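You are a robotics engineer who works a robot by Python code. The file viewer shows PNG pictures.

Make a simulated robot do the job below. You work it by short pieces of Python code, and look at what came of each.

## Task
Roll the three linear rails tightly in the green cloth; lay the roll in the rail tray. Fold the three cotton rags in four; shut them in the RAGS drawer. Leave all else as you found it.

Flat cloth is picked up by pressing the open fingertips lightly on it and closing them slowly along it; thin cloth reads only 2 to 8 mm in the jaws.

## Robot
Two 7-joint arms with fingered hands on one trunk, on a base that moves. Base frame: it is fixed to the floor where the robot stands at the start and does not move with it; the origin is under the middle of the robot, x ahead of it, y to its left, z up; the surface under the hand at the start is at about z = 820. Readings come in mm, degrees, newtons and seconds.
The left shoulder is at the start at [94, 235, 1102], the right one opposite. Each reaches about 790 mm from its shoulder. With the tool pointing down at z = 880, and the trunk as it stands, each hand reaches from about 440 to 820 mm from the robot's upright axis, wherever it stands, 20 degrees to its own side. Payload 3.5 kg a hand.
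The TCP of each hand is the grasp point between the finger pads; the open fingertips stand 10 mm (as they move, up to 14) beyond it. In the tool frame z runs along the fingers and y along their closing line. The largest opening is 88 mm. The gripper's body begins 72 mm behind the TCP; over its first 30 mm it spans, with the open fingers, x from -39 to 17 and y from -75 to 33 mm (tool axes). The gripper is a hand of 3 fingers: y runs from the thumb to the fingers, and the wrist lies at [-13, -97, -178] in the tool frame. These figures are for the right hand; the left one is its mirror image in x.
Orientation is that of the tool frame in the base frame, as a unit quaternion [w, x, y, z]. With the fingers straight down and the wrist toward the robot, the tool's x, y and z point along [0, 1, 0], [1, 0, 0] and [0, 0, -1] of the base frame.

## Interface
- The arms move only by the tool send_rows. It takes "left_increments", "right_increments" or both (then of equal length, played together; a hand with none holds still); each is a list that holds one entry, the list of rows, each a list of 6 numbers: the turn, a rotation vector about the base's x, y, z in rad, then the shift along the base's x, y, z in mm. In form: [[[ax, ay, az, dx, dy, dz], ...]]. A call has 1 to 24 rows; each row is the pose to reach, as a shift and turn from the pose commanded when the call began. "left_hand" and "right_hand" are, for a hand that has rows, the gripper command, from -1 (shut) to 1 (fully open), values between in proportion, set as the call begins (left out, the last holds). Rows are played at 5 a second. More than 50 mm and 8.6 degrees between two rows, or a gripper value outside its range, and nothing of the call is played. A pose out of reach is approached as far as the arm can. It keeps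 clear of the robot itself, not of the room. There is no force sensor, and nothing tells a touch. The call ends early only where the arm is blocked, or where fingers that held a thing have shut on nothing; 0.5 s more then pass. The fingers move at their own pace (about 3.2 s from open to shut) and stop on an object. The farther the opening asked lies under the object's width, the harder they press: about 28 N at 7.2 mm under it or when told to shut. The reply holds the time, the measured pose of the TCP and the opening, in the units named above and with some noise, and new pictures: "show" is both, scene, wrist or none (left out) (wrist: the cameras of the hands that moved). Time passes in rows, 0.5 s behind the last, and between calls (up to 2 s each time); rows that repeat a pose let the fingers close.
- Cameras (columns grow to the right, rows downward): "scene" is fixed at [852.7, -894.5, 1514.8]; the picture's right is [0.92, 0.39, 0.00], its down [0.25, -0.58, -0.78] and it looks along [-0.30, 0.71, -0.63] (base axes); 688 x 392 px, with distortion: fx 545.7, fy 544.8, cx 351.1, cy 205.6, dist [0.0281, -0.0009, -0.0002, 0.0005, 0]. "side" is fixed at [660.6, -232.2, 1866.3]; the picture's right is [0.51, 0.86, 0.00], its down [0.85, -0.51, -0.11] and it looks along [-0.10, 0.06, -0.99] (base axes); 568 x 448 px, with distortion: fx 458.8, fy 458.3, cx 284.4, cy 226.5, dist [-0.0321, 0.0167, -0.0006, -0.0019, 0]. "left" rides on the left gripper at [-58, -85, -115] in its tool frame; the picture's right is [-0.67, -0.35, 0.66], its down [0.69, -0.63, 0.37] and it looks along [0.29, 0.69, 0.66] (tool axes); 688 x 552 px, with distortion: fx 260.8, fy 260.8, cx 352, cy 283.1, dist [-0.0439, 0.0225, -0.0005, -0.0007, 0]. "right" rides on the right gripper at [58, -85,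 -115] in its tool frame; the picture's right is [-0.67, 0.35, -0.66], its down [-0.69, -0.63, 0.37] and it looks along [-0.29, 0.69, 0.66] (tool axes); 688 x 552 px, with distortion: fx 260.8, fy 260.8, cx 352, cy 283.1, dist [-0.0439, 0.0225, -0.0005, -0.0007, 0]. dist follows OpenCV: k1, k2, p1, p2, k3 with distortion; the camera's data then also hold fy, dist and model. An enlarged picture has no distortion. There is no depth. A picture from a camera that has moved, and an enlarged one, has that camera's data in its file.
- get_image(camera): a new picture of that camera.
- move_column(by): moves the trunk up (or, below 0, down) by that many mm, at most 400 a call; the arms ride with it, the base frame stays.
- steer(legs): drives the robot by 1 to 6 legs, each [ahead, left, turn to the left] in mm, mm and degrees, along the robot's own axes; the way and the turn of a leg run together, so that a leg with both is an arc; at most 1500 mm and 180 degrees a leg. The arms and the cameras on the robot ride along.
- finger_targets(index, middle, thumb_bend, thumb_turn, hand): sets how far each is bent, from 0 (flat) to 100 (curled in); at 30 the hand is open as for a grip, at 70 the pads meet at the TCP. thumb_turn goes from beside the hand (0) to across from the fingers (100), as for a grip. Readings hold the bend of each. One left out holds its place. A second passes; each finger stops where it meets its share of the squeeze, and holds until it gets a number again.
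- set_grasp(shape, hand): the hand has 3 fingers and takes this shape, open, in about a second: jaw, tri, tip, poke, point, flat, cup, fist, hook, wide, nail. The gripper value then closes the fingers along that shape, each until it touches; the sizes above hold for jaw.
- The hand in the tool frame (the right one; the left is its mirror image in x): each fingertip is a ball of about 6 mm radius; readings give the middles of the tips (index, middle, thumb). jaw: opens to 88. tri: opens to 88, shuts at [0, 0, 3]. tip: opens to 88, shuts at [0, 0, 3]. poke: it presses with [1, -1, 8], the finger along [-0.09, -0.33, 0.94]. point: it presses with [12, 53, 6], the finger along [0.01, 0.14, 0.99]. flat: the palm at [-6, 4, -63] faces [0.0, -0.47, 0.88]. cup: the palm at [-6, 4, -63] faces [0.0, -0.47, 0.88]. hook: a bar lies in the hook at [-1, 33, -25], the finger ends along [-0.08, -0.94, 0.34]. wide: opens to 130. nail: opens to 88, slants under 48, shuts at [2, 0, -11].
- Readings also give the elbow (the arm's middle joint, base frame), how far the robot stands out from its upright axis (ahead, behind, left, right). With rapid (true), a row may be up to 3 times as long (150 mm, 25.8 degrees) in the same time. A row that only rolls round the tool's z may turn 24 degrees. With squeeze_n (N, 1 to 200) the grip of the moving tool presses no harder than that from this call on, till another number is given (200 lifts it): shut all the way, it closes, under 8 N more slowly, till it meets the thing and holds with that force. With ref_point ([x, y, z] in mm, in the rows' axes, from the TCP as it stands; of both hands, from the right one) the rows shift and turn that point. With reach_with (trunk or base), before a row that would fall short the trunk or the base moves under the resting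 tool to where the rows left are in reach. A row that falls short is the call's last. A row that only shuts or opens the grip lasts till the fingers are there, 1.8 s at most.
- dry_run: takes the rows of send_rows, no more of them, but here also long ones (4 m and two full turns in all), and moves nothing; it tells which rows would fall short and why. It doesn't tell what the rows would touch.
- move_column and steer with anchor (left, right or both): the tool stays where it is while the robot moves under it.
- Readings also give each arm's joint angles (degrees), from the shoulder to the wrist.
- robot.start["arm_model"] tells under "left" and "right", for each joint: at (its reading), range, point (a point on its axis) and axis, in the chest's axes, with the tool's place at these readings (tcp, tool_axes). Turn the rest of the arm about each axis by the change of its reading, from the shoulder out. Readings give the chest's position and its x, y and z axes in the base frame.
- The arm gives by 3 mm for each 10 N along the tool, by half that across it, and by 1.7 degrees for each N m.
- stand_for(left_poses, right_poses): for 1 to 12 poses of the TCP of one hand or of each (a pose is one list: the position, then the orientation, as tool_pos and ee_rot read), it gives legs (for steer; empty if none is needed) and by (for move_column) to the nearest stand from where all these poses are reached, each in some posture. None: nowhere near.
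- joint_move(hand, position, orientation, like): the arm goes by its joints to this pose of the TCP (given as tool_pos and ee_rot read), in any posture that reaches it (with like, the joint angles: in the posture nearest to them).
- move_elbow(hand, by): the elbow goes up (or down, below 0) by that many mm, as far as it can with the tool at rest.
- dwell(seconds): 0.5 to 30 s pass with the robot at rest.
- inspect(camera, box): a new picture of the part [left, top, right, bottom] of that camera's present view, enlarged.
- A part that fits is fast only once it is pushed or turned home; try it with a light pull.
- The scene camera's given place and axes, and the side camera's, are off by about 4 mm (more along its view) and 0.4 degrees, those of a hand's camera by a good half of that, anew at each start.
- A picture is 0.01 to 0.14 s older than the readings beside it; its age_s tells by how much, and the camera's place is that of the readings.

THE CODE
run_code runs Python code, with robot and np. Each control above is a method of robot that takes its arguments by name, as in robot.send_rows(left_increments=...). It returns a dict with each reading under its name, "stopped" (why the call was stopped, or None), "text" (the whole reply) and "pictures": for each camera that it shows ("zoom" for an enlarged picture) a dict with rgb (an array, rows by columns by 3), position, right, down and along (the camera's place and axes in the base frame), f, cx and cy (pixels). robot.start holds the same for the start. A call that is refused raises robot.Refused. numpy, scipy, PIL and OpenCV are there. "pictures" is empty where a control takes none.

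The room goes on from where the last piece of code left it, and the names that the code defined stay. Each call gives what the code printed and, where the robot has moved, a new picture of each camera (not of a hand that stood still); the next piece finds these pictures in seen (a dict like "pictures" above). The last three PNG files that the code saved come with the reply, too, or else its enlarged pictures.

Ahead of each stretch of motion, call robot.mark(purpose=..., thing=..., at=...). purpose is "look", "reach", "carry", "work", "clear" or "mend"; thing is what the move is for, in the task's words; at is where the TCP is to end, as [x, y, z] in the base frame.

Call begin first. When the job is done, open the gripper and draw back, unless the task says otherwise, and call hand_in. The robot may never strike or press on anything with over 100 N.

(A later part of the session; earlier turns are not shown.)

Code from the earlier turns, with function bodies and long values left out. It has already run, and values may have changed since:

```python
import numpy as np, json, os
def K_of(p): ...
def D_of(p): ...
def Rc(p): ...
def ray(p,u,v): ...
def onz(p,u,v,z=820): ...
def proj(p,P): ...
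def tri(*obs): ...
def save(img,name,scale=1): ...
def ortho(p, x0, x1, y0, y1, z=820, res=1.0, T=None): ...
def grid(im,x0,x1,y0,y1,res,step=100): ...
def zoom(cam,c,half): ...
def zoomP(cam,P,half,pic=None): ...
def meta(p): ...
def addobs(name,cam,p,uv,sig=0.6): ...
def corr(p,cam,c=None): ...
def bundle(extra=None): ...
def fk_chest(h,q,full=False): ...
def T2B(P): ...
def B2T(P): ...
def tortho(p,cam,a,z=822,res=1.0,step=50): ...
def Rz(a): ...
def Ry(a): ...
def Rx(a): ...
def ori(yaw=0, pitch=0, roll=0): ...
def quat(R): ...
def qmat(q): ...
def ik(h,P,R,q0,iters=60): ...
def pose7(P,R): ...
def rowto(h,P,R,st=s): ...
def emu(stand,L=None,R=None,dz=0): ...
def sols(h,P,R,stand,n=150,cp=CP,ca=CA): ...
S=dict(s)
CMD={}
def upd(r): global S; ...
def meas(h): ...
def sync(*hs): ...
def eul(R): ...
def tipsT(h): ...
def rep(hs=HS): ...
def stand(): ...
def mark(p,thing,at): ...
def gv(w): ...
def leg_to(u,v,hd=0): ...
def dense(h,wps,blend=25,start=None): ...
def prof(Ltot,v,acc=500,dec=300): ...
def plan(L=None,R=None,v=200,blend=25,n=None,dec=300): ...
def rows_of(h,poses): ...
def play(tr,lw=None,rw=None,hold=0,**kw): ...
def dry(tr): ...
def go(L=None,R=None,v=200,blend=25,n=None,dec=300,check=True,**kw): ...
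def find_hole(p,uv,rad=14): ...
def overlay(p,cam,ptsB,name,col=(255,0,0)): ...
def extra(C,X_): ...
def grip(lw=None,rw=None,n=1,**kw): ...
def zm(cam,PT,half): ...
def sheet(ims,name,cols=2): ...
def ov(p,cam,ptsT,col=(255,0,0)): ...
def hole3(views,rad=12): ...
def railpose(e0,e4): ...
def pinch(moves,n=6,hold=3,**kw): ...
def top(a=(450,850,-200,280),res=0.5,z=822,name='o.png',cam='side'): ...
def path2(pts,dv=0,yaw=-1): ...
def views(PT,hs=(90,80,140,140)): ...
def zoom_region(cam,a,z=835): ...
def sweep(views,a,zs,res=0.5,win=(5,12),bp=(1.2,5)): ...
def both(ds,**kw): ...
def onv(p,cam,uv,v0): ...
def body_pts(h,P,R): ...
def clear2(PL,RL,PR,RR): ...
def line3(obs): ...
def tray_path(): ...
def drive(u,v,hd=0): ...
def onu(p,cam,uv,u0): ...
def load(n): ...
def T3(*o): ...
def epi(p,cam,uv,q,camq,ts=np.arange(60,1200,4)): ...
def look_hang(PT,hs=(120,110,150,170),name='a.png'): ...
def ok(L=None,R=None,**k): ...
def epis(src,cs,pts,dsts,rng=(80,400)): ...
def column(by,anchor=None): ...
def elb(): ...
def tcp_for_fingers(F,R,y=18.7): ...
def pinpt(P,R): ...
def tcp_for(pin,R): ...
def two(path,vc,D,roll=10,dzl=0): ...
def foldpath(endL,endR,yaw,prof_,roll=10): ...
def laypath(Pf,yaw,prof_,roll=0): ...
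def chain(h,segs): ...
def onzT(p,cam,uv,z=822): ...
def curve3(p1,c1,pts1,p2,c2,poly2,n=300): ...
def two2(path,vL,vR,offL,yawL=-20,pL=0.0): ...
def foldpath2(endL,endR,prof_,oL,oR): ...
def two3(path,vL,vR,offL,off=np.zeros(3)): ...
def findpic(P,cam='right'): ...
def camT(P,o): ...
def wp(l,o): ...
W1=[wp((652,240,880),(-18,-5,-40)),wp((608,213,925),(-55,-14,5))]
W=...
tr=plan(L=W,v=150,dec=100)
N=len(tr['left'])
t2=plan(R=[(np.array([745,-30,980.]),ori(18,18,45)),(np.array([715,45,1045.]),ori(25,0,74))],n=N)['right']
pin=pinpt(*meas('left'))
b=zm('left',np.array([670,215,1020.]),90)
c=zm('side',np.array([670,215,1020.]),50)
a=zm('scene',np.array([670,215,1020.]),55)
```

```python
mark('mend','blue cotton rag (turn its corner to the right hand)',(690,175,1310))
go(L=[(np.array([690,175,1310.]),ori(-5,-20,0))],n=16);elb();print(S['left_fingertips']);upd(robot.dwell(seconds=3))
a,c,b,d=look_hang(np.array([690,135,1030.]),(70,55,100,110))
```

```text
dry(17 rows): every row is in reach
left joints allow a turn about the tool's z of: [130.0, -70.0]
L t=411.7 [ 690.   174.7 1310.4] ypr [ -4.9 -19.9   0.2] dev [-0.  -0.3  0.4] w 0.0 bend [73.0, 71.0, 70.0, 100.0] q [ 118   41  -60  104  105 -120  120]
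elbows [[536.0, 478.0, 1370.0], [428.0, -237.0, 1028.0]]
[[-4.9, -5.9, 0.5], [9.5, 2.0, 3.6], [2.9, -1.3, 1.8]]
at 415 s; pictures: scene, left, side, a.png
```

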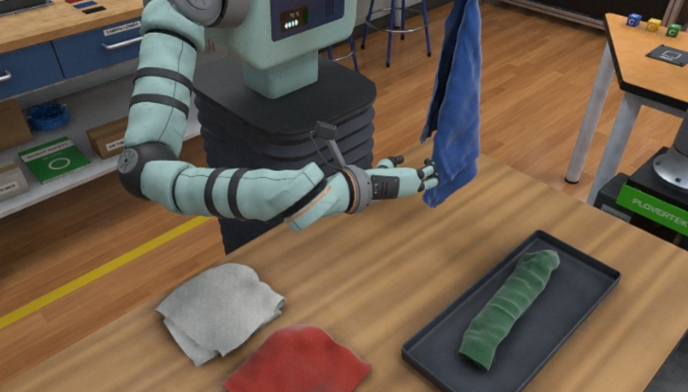

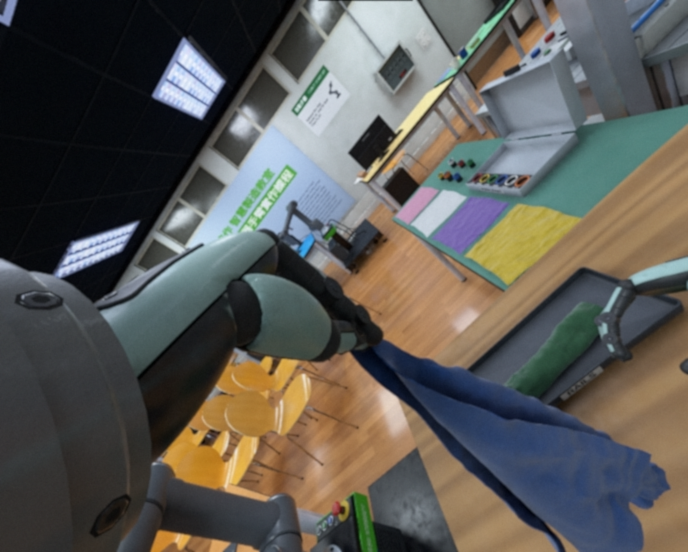

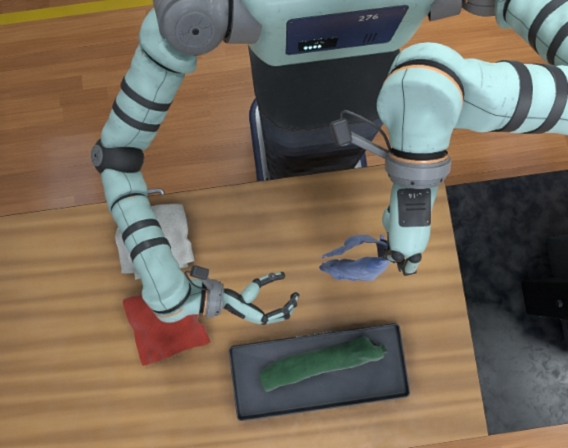

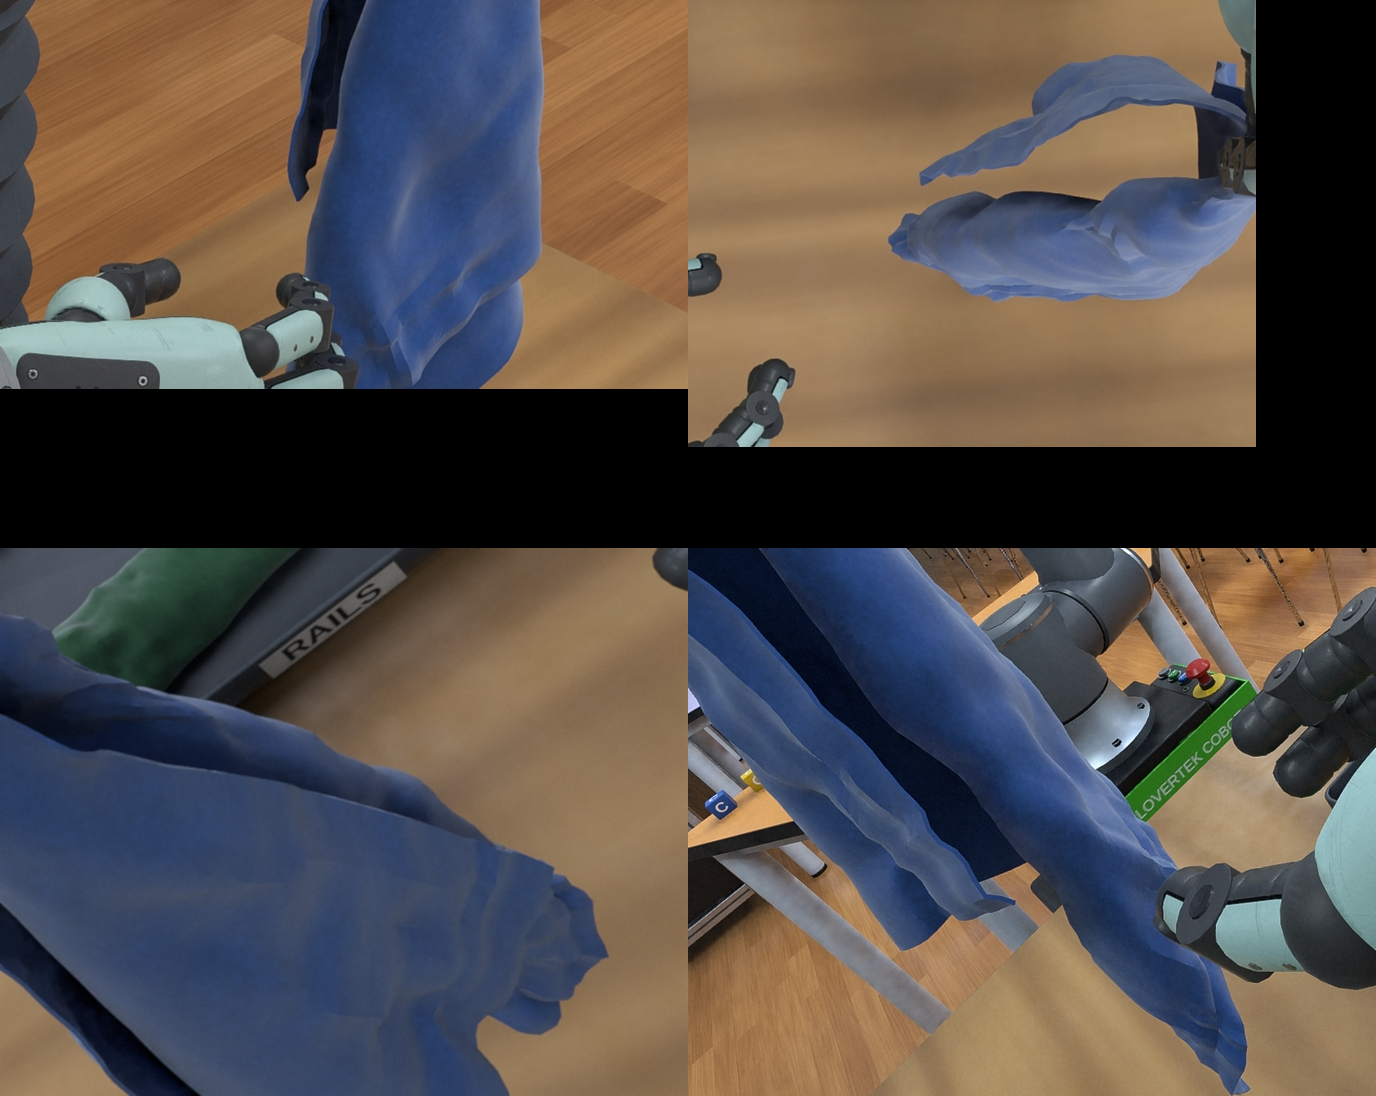

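```python
Q=np.array([680,125,1035.])
a=zm('scene',Q,35);c=zm('side',Q,35);d=zm('right',Q,65);b=zm('left',Q,55)
sheet([a,c,b,d],'a.png')
```

```text
at 417 s; pictures: a.png
```

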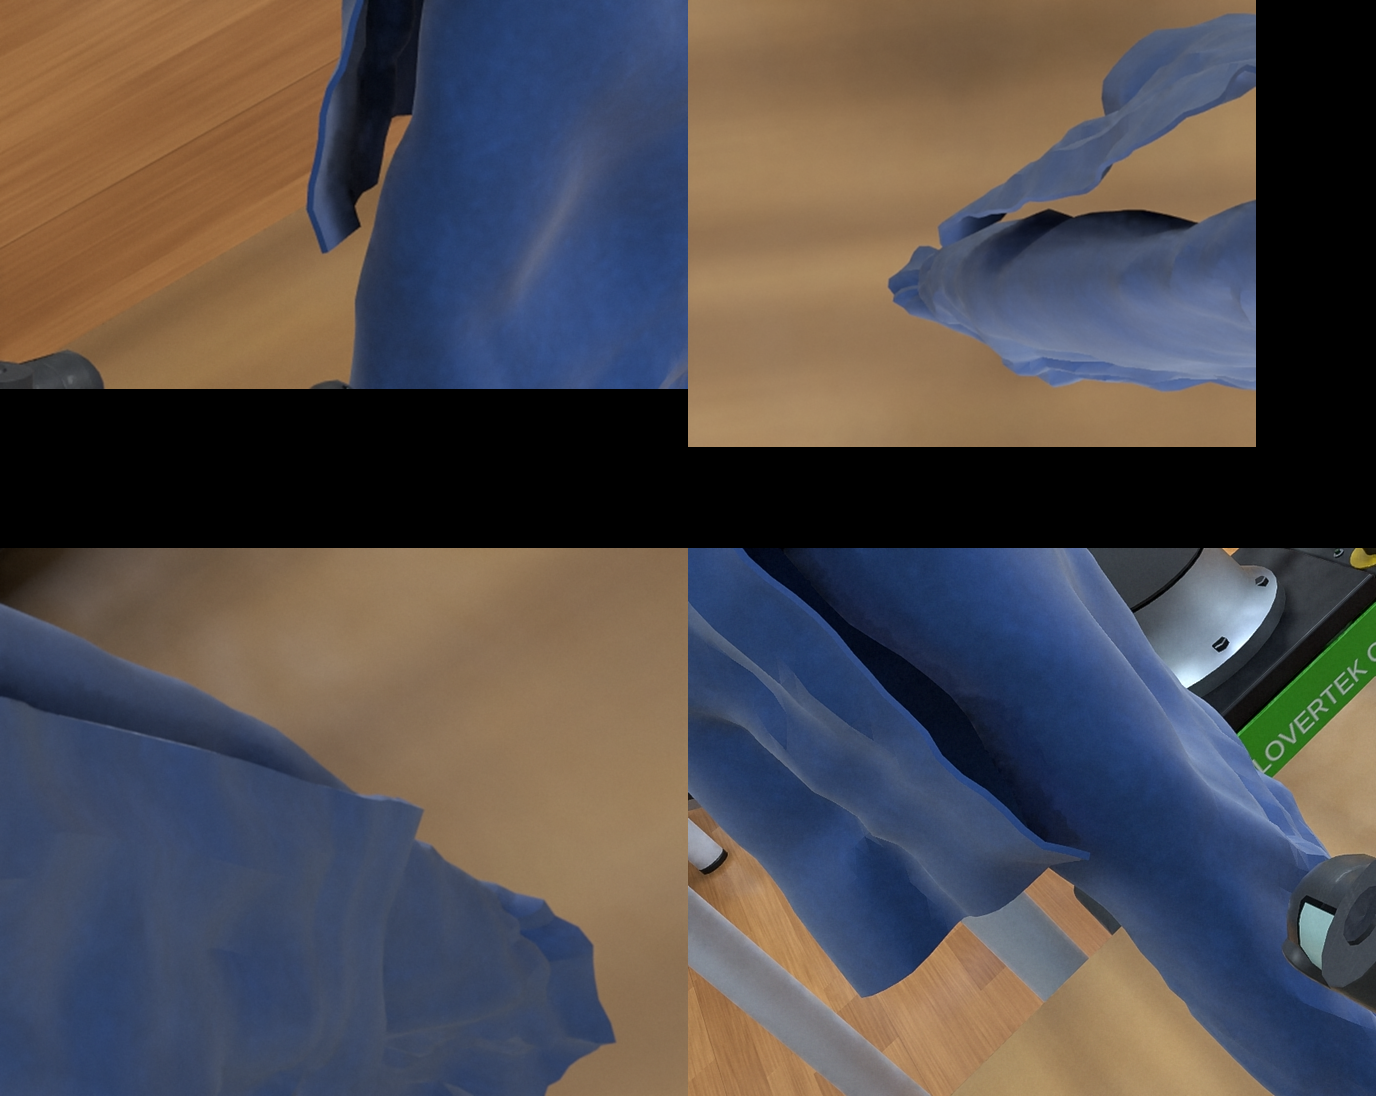

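```python
pin=pinpt(*meas('left'))
C1,e=T3((a,'scene',(326,252)),(c,'side',(252,245)),(b,'left',(423,260)),(d,'right',(401,310)));print('C1',C1,e,np.linalg.norm(C1-pin))
print('edge1');curve3(d,'right',[(355,295),(300,245),(250,205),(200,145),(130,75),(70,15)],a,'scene',[(326,252),(311,210),(323,140),(323,110),(330,80),(345,50),(358,0)])
print('edge3');curve3(d,'right',[(360,322),(330,350),(280,370)],b,'left',[(423,260),(405,320),(388,380),(384,440),(385,500),(380,548)])
upd(robot.dwell(seconds=2.0))
ims=[]
for k in range(4):
    ims.append(zm('side',Q,35))
    if k<3: upd(robot.dwell(seconds=0.5))
sheet(ims,'a.png')
```

```text
C1 [ 681.1  116.9 1028.4] [0.9 1.  1.6 0.3] 284.0240228625383
edge1
   (355, 295) [312. 212.] [ 678.   117.1 1035.5] 0.0
   (300, 245) [322. 148.] [ 677.2  118.9 1046.9] 0.0
   (250, 205) [327.  93.] [ 676.1  120.4 1056.3] 0.0
   (200, 145) [350.  31.] [ 676.9  123.9 1067. ] 0.0
   (130, 75) [358.   0.] [ 678.4  121.4 1078.7] 3.7
   (70, 15) [358.   0.] [ 680.9  115.  1087.5] 8.4
edge3
   (360, 322) [406. 317.] [ 675.9  124.1 1027.8] 0.0
   (330, 350) [385. 432.] [ 669.7  138.5 1020.3] 0.0
   (280, 370) [381. 542.] [ 661.6  150.4 1017.9] 0.0
at 420 s; pictures: scene, side, a.png
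```

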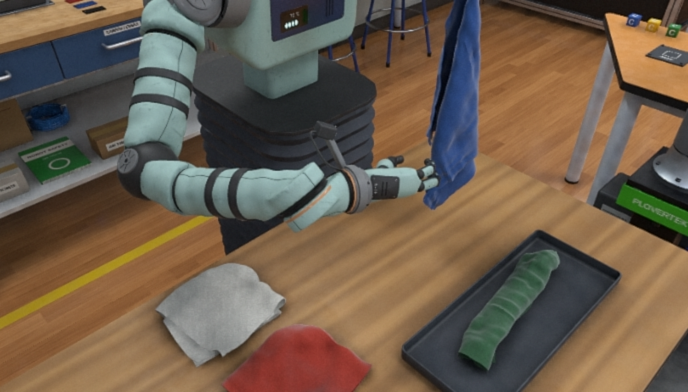

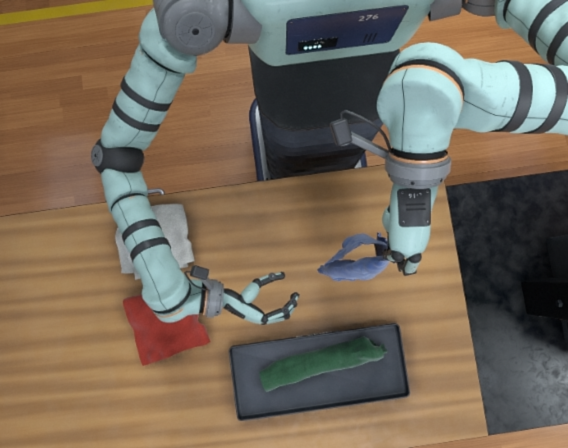

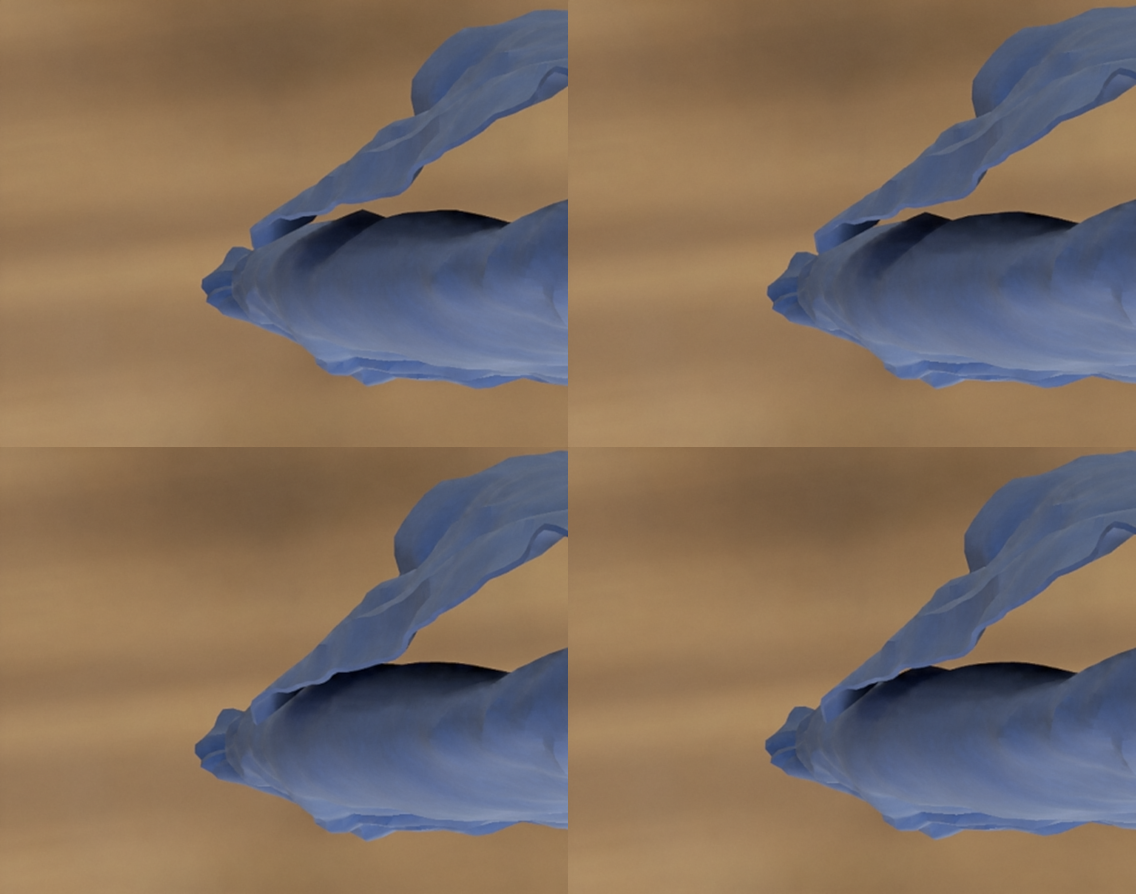

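```python
import inspect as _i
rep()
```

```text
L t=420.4 [ 689.9  174.6 1310.4] ypr [ -5.  -19.9   0.3] dev [-0.1 -0.4  0.4] w 0.0 bend [73.0, 71.0, 70.0, 100.0] q [ 118   41  -60  104  105 -120  120]
R t=420.4 [ 714.6   44.5 1045.1] ypr [24.9  0.  74.2] dev [-0.4 -0.5  0.1] w 29.0 bend [56.0, 56.0, 56.0, 100.0] q [ 34  45 -16  90 138 -72  35]
at 420 s; pictures: none, as the robot has not moved
```

```python
LH=look_hang([685,125,1060])
ims=[robot.get_image(camera=c)['pictures'][c]['rgb'] for c in ['scene','side','left','right']]
sheet(ims,'b.png')
```

```text
at 420 s; pictures: a.png, b.png
```

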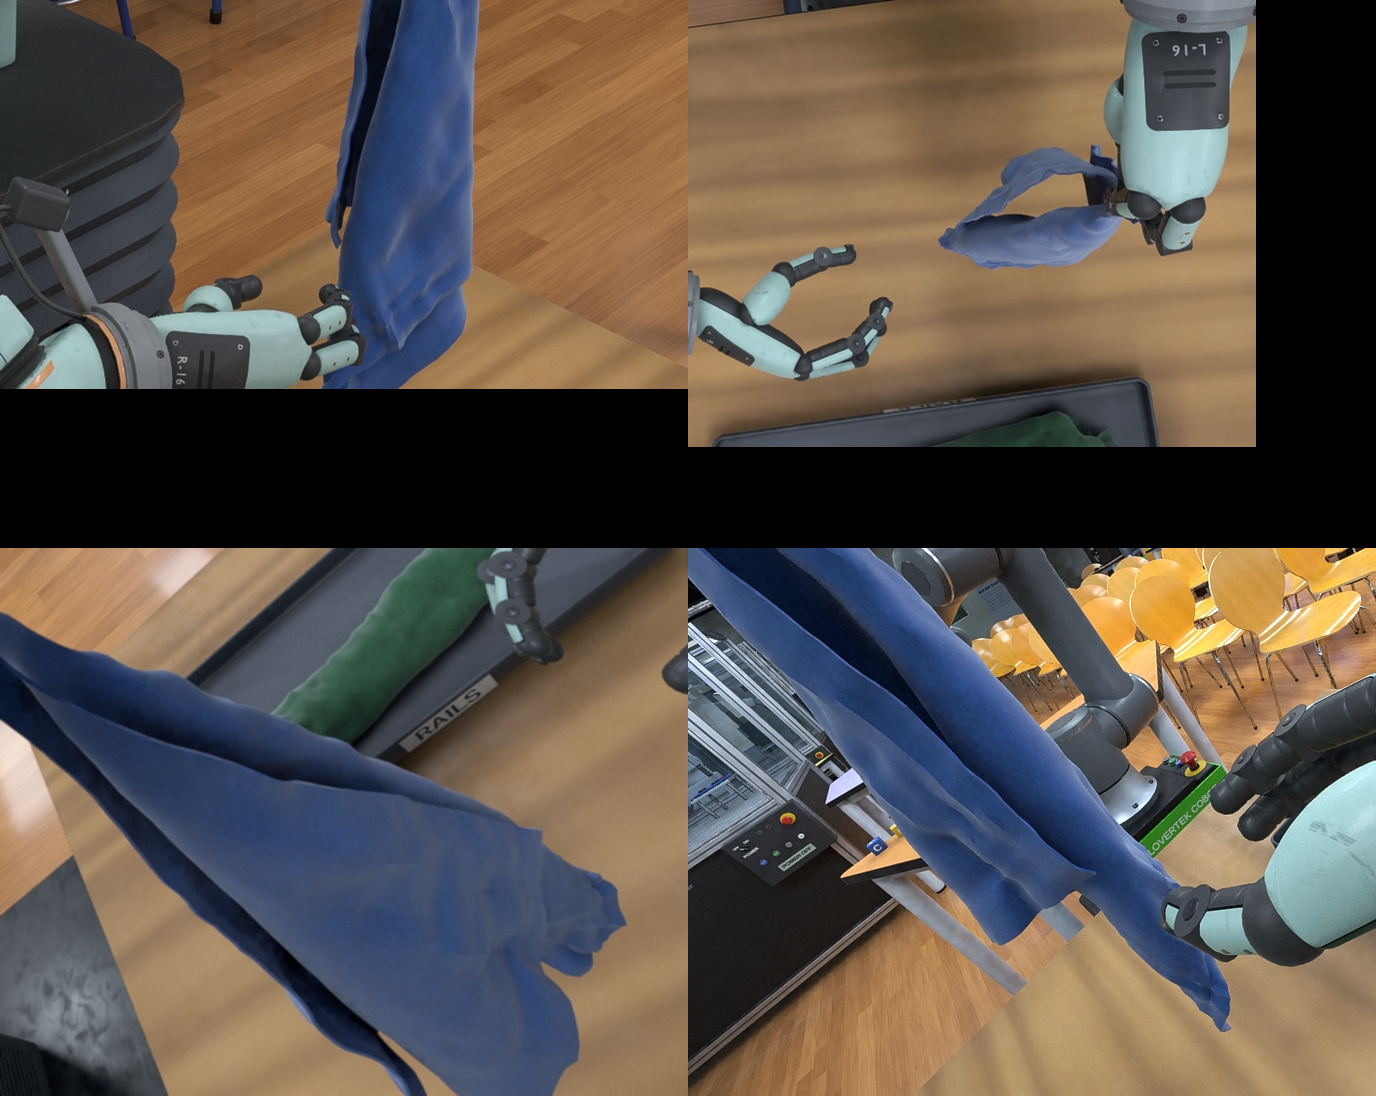

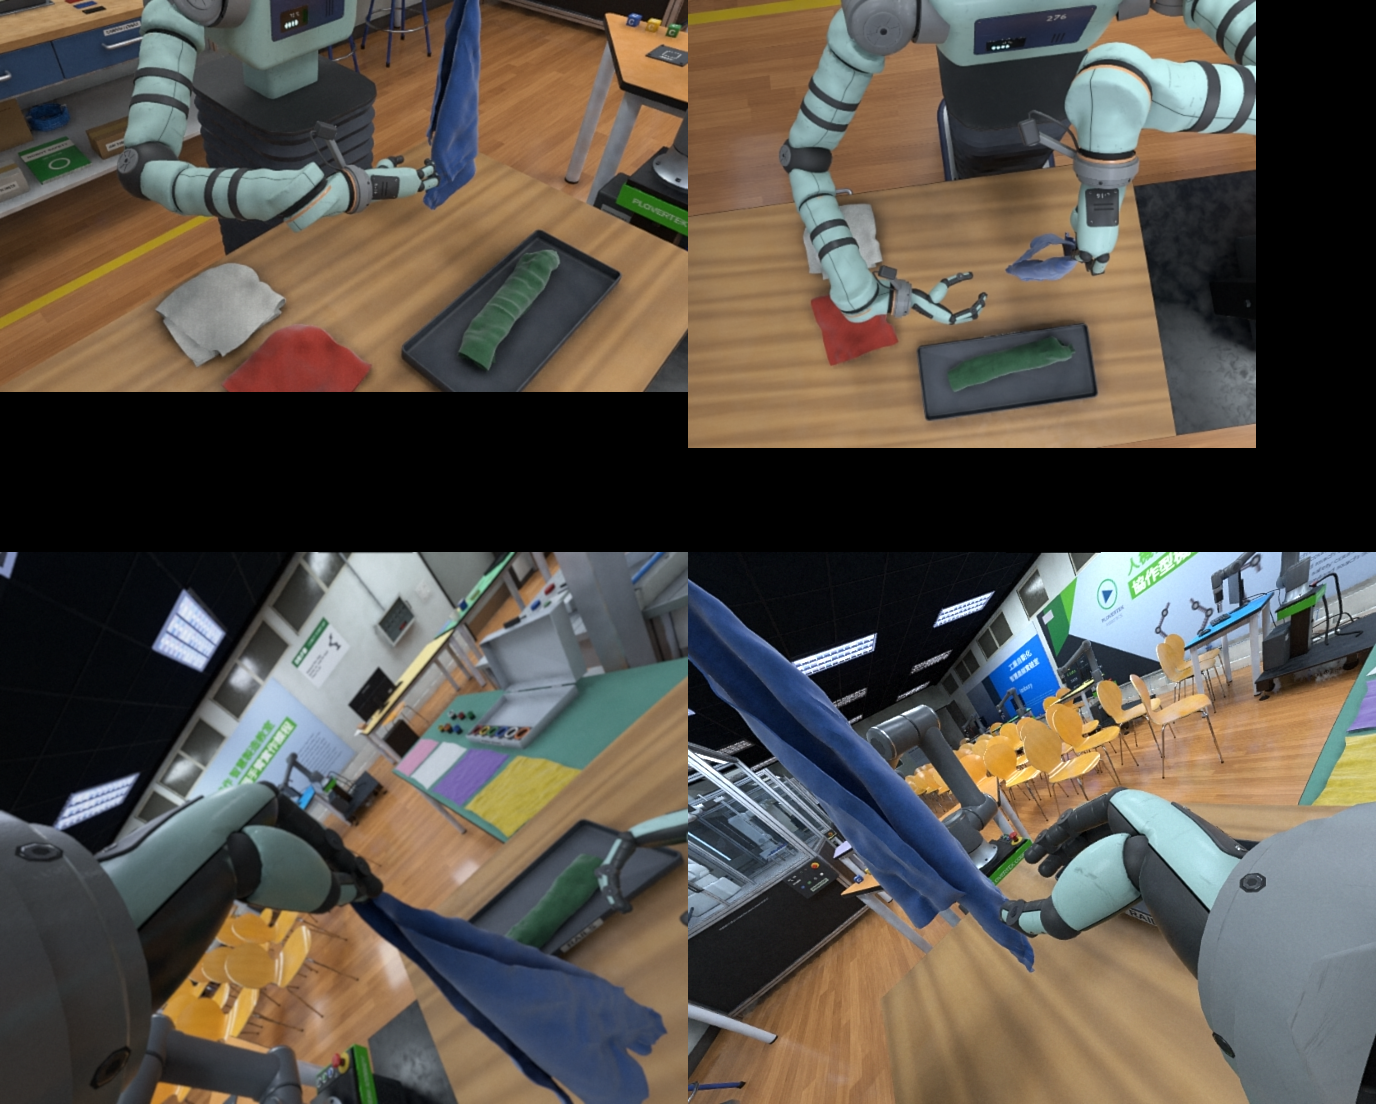

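```python
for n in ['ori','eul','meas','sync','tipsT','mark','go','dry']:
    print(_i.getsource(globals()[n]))
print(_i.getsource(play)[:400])
C1=np.array([683,117,1028.])
Z=look_hang([683,122,1040],hs=(45,40,60,60))
```

```text
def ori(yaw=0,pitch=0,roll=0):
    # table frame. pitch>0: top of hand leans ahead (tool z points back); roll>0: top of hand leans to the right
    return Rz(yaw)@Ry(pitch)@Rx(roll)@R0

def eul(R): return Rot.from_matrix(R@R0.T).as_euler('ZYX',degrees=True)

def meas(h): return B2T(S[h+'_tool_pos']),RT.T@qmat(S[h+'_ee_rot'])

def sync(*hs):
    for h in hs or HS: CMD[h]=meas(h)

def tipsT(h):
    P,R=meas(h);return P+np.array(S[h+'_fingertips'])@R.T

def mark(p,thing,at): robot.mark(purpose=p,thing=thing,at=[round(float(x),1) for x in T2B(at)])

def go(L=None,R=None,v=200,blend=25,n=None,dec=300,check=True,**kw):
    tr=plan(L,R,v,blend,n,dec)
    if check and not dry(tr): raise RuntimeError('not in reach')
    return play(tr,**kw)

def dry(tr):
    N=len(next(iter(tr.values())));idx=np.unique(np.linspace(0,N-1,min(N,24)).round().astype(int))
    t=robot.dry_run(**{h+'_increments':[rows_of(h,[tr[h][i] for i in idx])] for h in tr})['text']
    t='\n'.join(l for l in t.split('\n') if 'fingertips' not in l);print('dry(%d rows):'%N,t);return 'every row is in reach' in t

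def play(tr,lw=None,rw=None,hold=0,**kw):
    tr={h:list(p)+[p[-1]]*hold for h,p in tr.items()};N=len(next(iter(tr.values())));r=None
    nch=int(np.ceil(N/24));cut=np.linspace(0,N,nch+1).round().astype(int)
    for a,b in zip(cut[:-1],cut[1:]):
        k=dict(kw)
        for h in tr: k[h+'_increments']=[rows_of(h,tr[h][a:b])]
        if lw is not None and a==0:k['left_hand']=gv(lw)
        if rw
at 420 s; pictures: a.png
```

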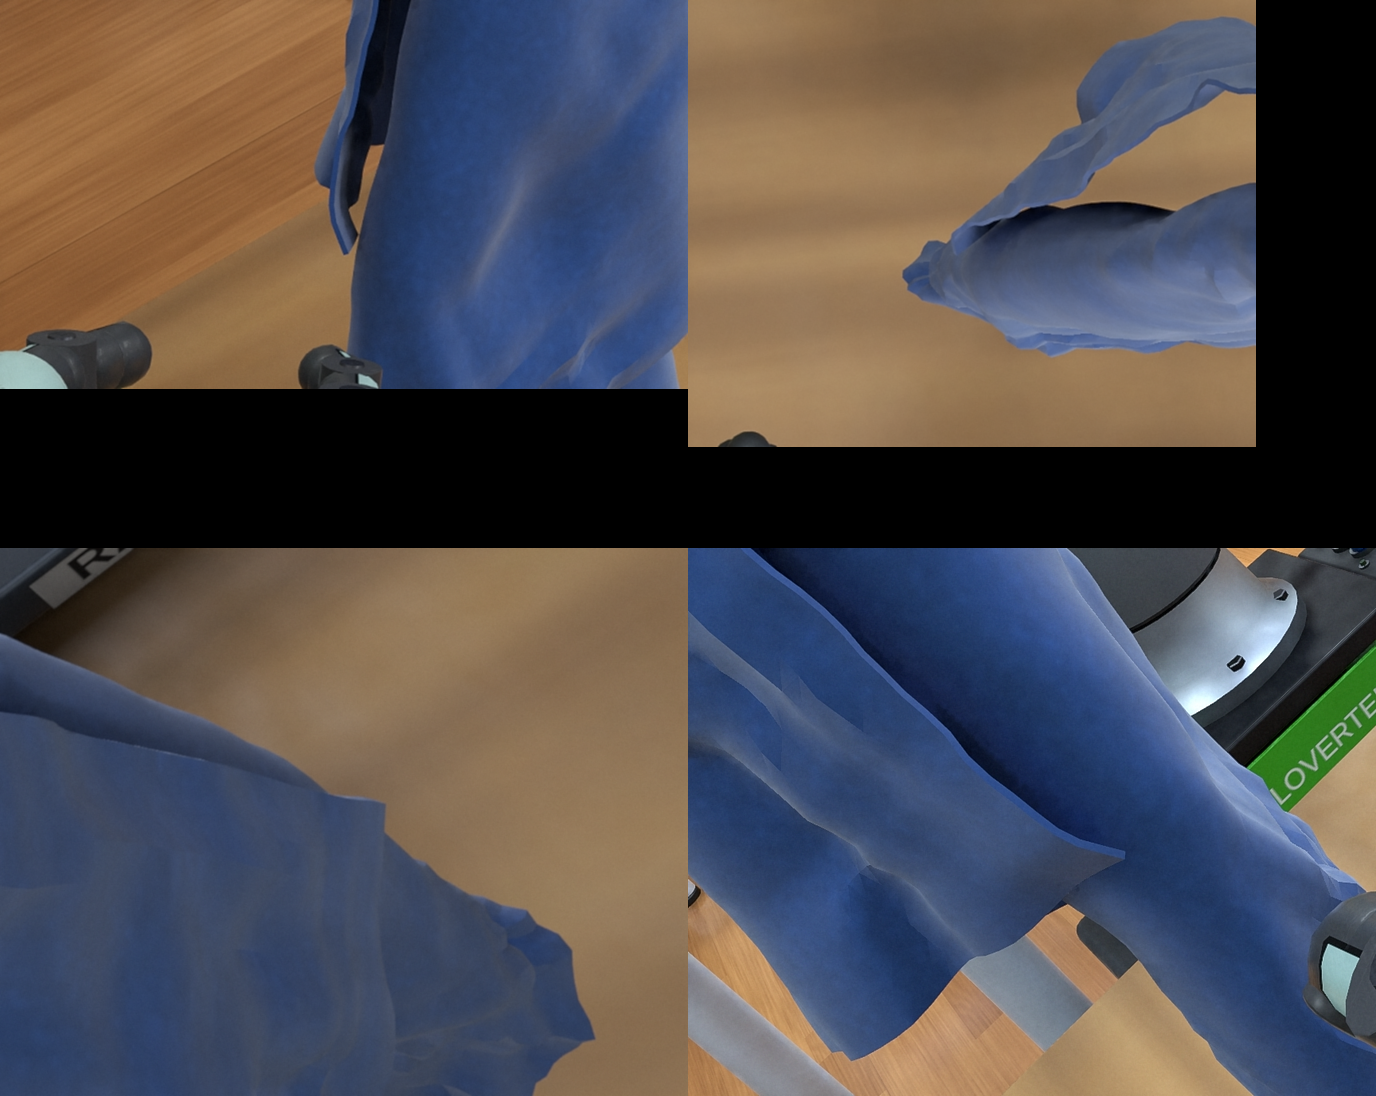

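```python
a,c,b,d=Z
print(T3((a,'scene',(346,254)),(b,'left',(385,256)),(d,'right',(437,307))))
print(T3((b,'left',(385,256)),(d,'right',(437,307))))
for p,cm in ((a,'scene'),(c,'side'),(b,'left'),(d,'right')): print(cm,B2T(p['position']).round())
A=(640,760,80,200)
ims=[]
for p,cm in ((a,'scene'),(c,'side'),(b,'left'),(d,'right')):
    ims.append(tortho(p,cm,A,z=1047,res=0.2))
sheet(ims,'a.png');print(ims[0].shape)
```

```text
(array([ 687.5,  116.5, 1029.8]), array([1. , 1.3, 0.6]))
(array([ 687.3,  116. , 1029.6]), array([0.8, 0.8]))
scene [1134. -491. 1515.]
side [ 699.   44. 1866.]
left [ 566.  126. 1388.]
right [ 677.  -77. 1133.]
(600, 600, 3)
at 420 s; pictures: a.png
```

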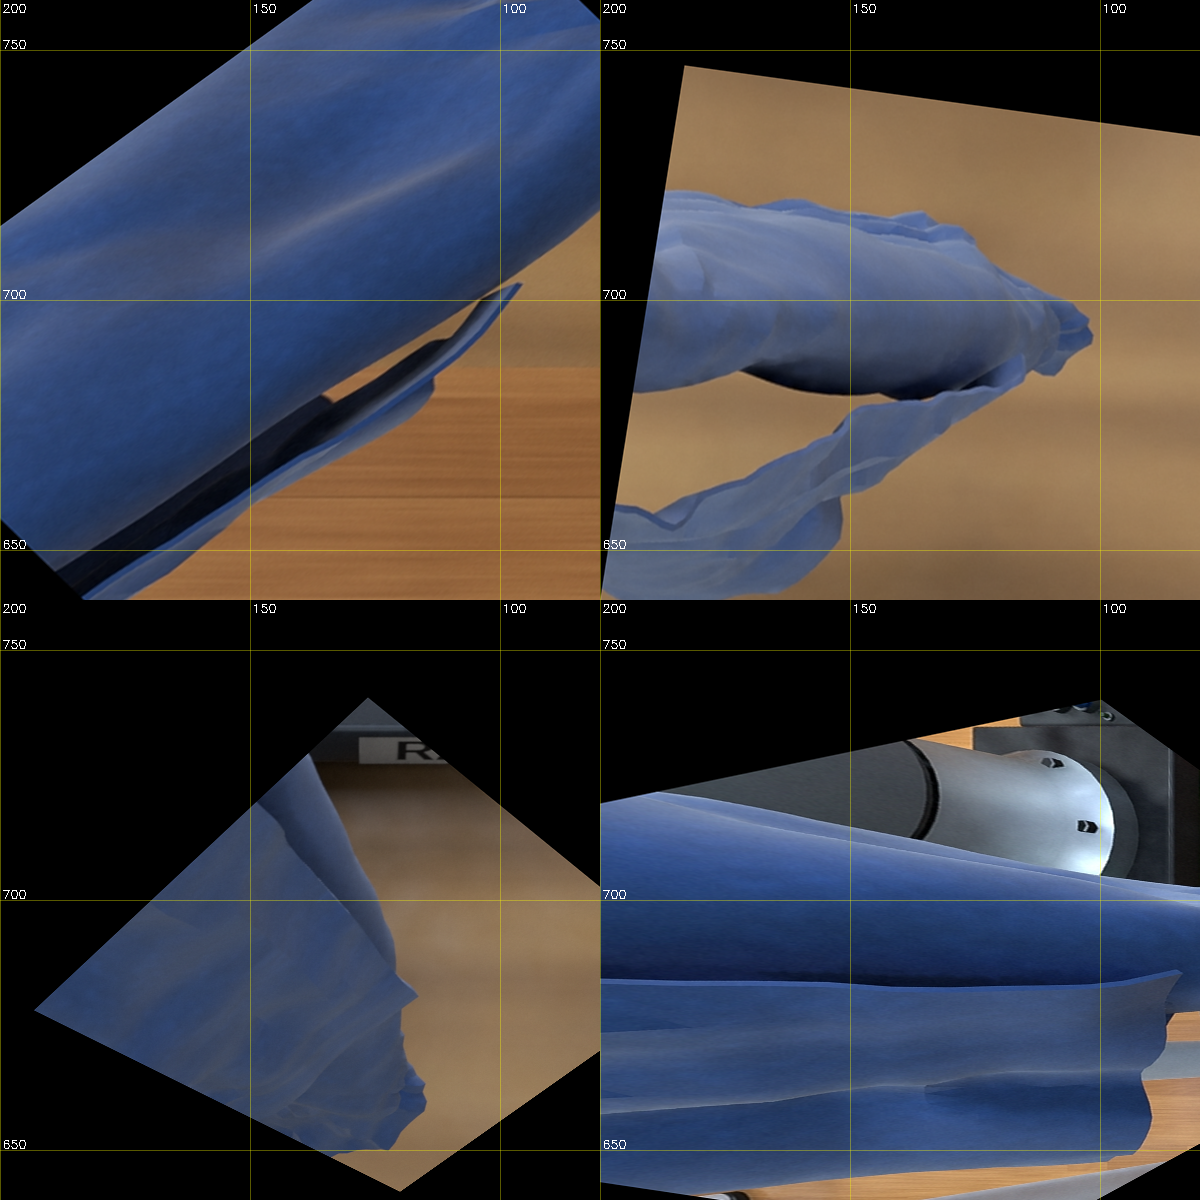

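```python
print(S['right_fingertips'],tipsT('right').round(1))
Rg=ori(15,0,76);print(Rg.round(2))
ft=np.array(S['right_fingertips']);Fm=ft[:2].mean(0)
def tcpF(F,R): return np.array(F,float)-R@Fm
W=[(tcpF(F,Rg),Rg) for F in ([678,100,1010],[676,126,1009],[699,135,1011])]
for w in W: print(w[0].round(1),(w[0]+ft@Rg.T).round(1).tolist())
tr=plan(R=W,v=90,blend=12);dry(tr)
```

```text
[[5.4, 21.1, 3.9], [-8.4, 20.9, 2.6], [-0.6, -22.2, 2.0]] [[ 731.5   58.1 1049.2]
 [ 733.4   53.5 1036.3]
 [ 693.7   36.7 1044. ]]
[[-0.06  0.97 -0.25]
 [ 0.23  0.26  0.94]
 [ 0.97  0.   -0.24]]
[ 658.4   91.9 1012.2] [[677.5, 102.2, 1016.5], [678.5, 97.8, 1003.5], [636.5, 87.9, 1011.2]]
[ 656.4  117.9 1011.2] [[675.5, 128.2, 1015.5], [676.5, 123.8, 1002.5], [634.5, 113.9, 1010.2]]
[ 679.4  126.9 1013.2] [[698.5, 137.2, 1017.5], [699.5, 132.8, 1004.5], [657.5, 122.9, 1012.2]]
dry(9 rows): every row is in reach
at 420 s; pictures: scene, side
```

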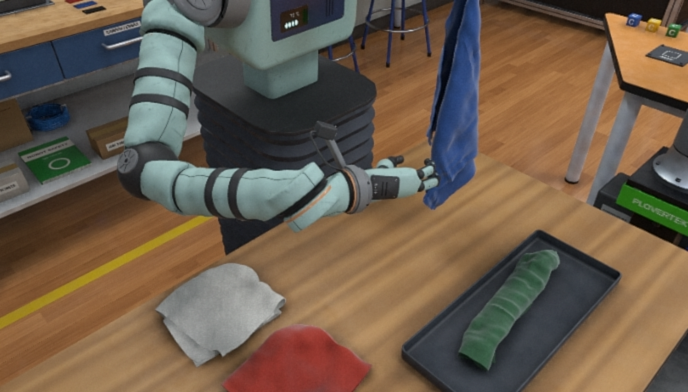

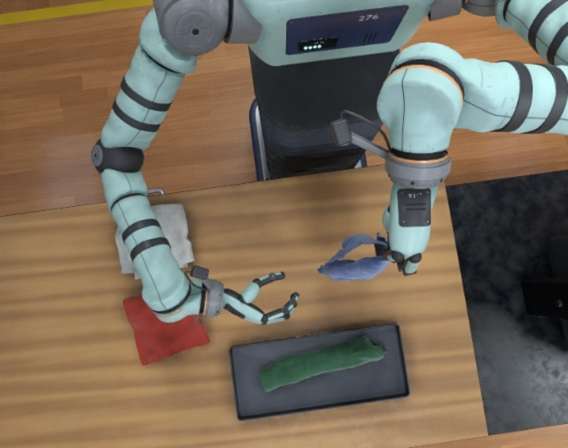

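```python
W=[(tcpF(F,Rg),Rg) for F in ([679,98,1007],[677,125,1006],[698,134,1008])]
mark('reach','blue cotton rag',tcpF([694,135,1048],Rg))
go(R=W,v=80,blend=12,hold=2);elb()
Z=look_hang([690,125,1030],hs=(55,50,70,75))
```

```text
dry(10 rows): every row is in reach
right joints allow a turn about the tool's z of: [120.0, -90.0]
R t=423.2 [ 677.7  125.4 1010.1] ypr [15.   0.1 76.2] dev [-0.7 -0.5 -0.1] w 29.0 bend [56.0, 56.0, 56.0, 100.0] q [ 25  39 -22 107 108 -48  45]
elbows [[537.0, 477.0, 1369.0], [390.0, -217.0, 982.0]]
at 424 s; pictures: scene, right, side, a.png
```

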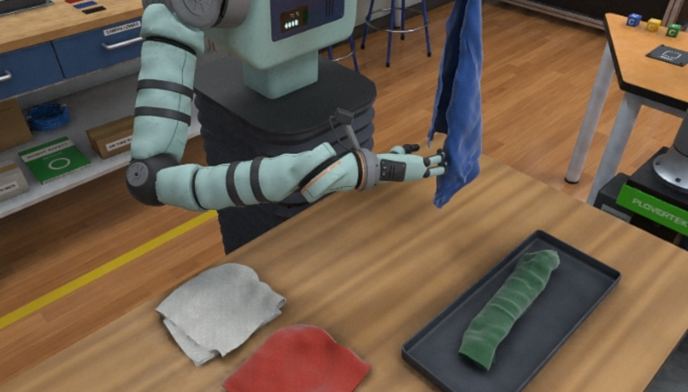

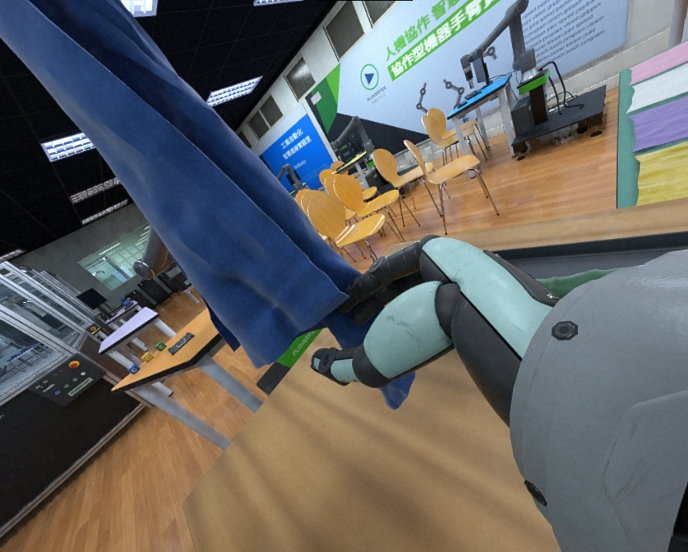

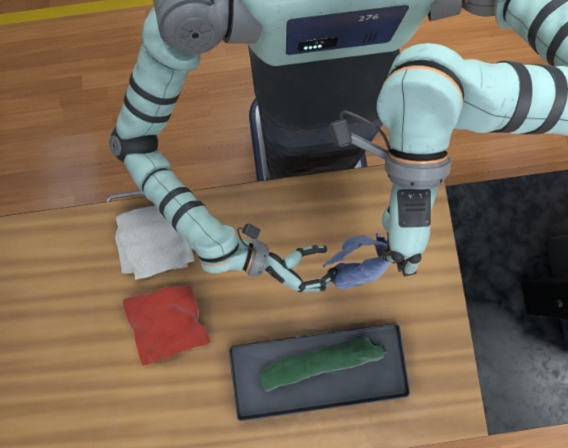

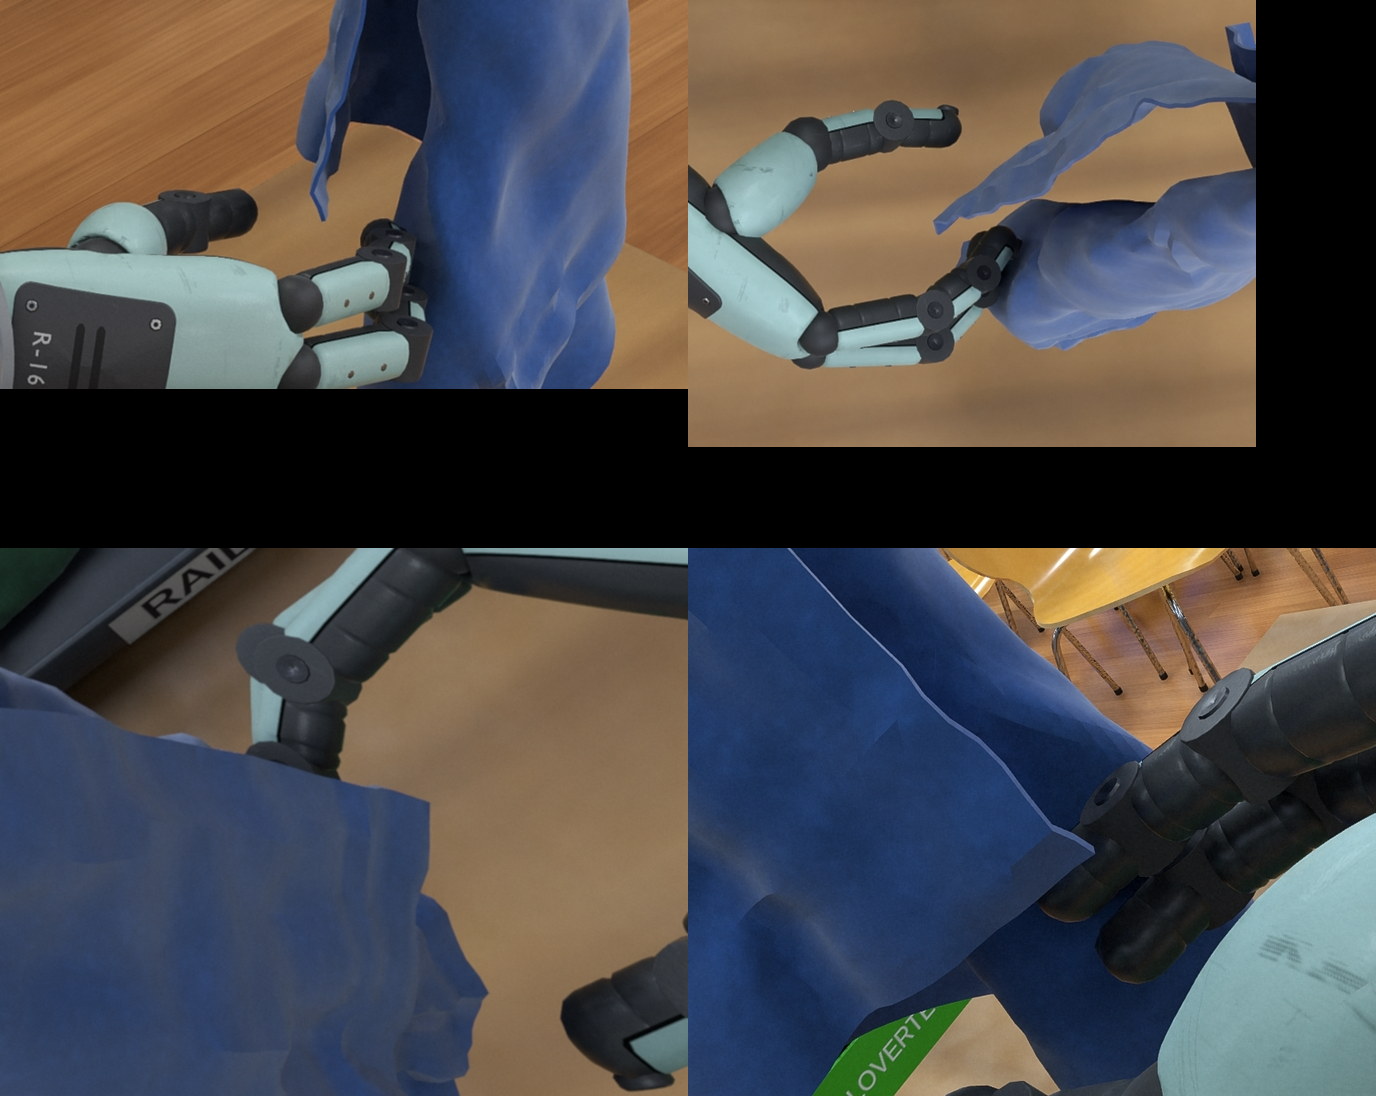

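```python
a,c,b,d=Z
print(T3((a,'scene',(324,220)),(b,'left',(430,254)),(d,'right',(406,303)),(c,'side',(251,231))))
E=curve3(d,'right',[(364,280),(330,238),(290,192),(236,145),(200,100)],b,'left',[(430,254),(370,238),(310,226),(250,207),(160,190),(100,174),(0,160)])
B=curve3(d,'right',[(378,328),(340,358),(285,410),(200,460)],b,'left',[(430,254),(429,300),(420,345),(414,400),(425,450),(440,500),(455,545)])
print(tipsT('right').round(1))
```

```text
(array([ 689.3,  114.2, 1026.7]), array([2. , 2.7, 1. , 1.2]))
   (364, 280) [430. 254.] [ 684.4  112.7 1034.8] 0.4
   (330, 238) [416. 250.] [ 684.2  113.9 1041.3] 0.0
   (290, 192) [389. 243.] [ 684.8  116.3 1048. ] 0.0
   (236, 145) [378. 240.] [ 683.1  117.4 1056.3] 0.0
   (200, 100) [345. 233.] [ 684.5  120.4 1062. ] 0.0
   (378, 328) [429. 284.] [ 684.2  116.5 1026.6] 0.0
   (340, 358) [424. 325.] [ 680.8  122.9 1024.1] 0.0
   (285, 410) [415. 395.] [ 675.4  133.9 1018.9] 0.0
   (200, 460) [434. 481.] [ 665.1  142.8 1018.8] 0.0
[[ 696.8  135.8 1014.4]
 [ 697.8  131.3 1001.3]
 [ 655.8  121.4 1009.1]]
at 424 s; pictures: none, as the robot has not moved
```

```python
P=CMD['right'][0]
go(R=[(P+[3,-1,14],Rg),(P+[3,-2,33],Rg)],v=70,blend=8,hold=1);elb()
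Z=look_hang([688,125,1040],hs=(55,45,70,75))
```

```text
dry(4 rows): every row is in reach
right joints allow a turn about the tool's z of: [120.0, -90.0]
R t=425.3 [ 680.9  123.2 1042.8] ypr [15.1  0.1 76.1] dev [-0.6 -0.7 -0.4] w 29.0 bend [56.0, 56.0, 56.0, 100.0] q [ 28  42 -22 110 108 -48  52]
elbows [[537.0, 477.0, 1369.0], [403.0, -228.0, 998.0]]
at 426 s; pictures: scene, right, side, a.png
```

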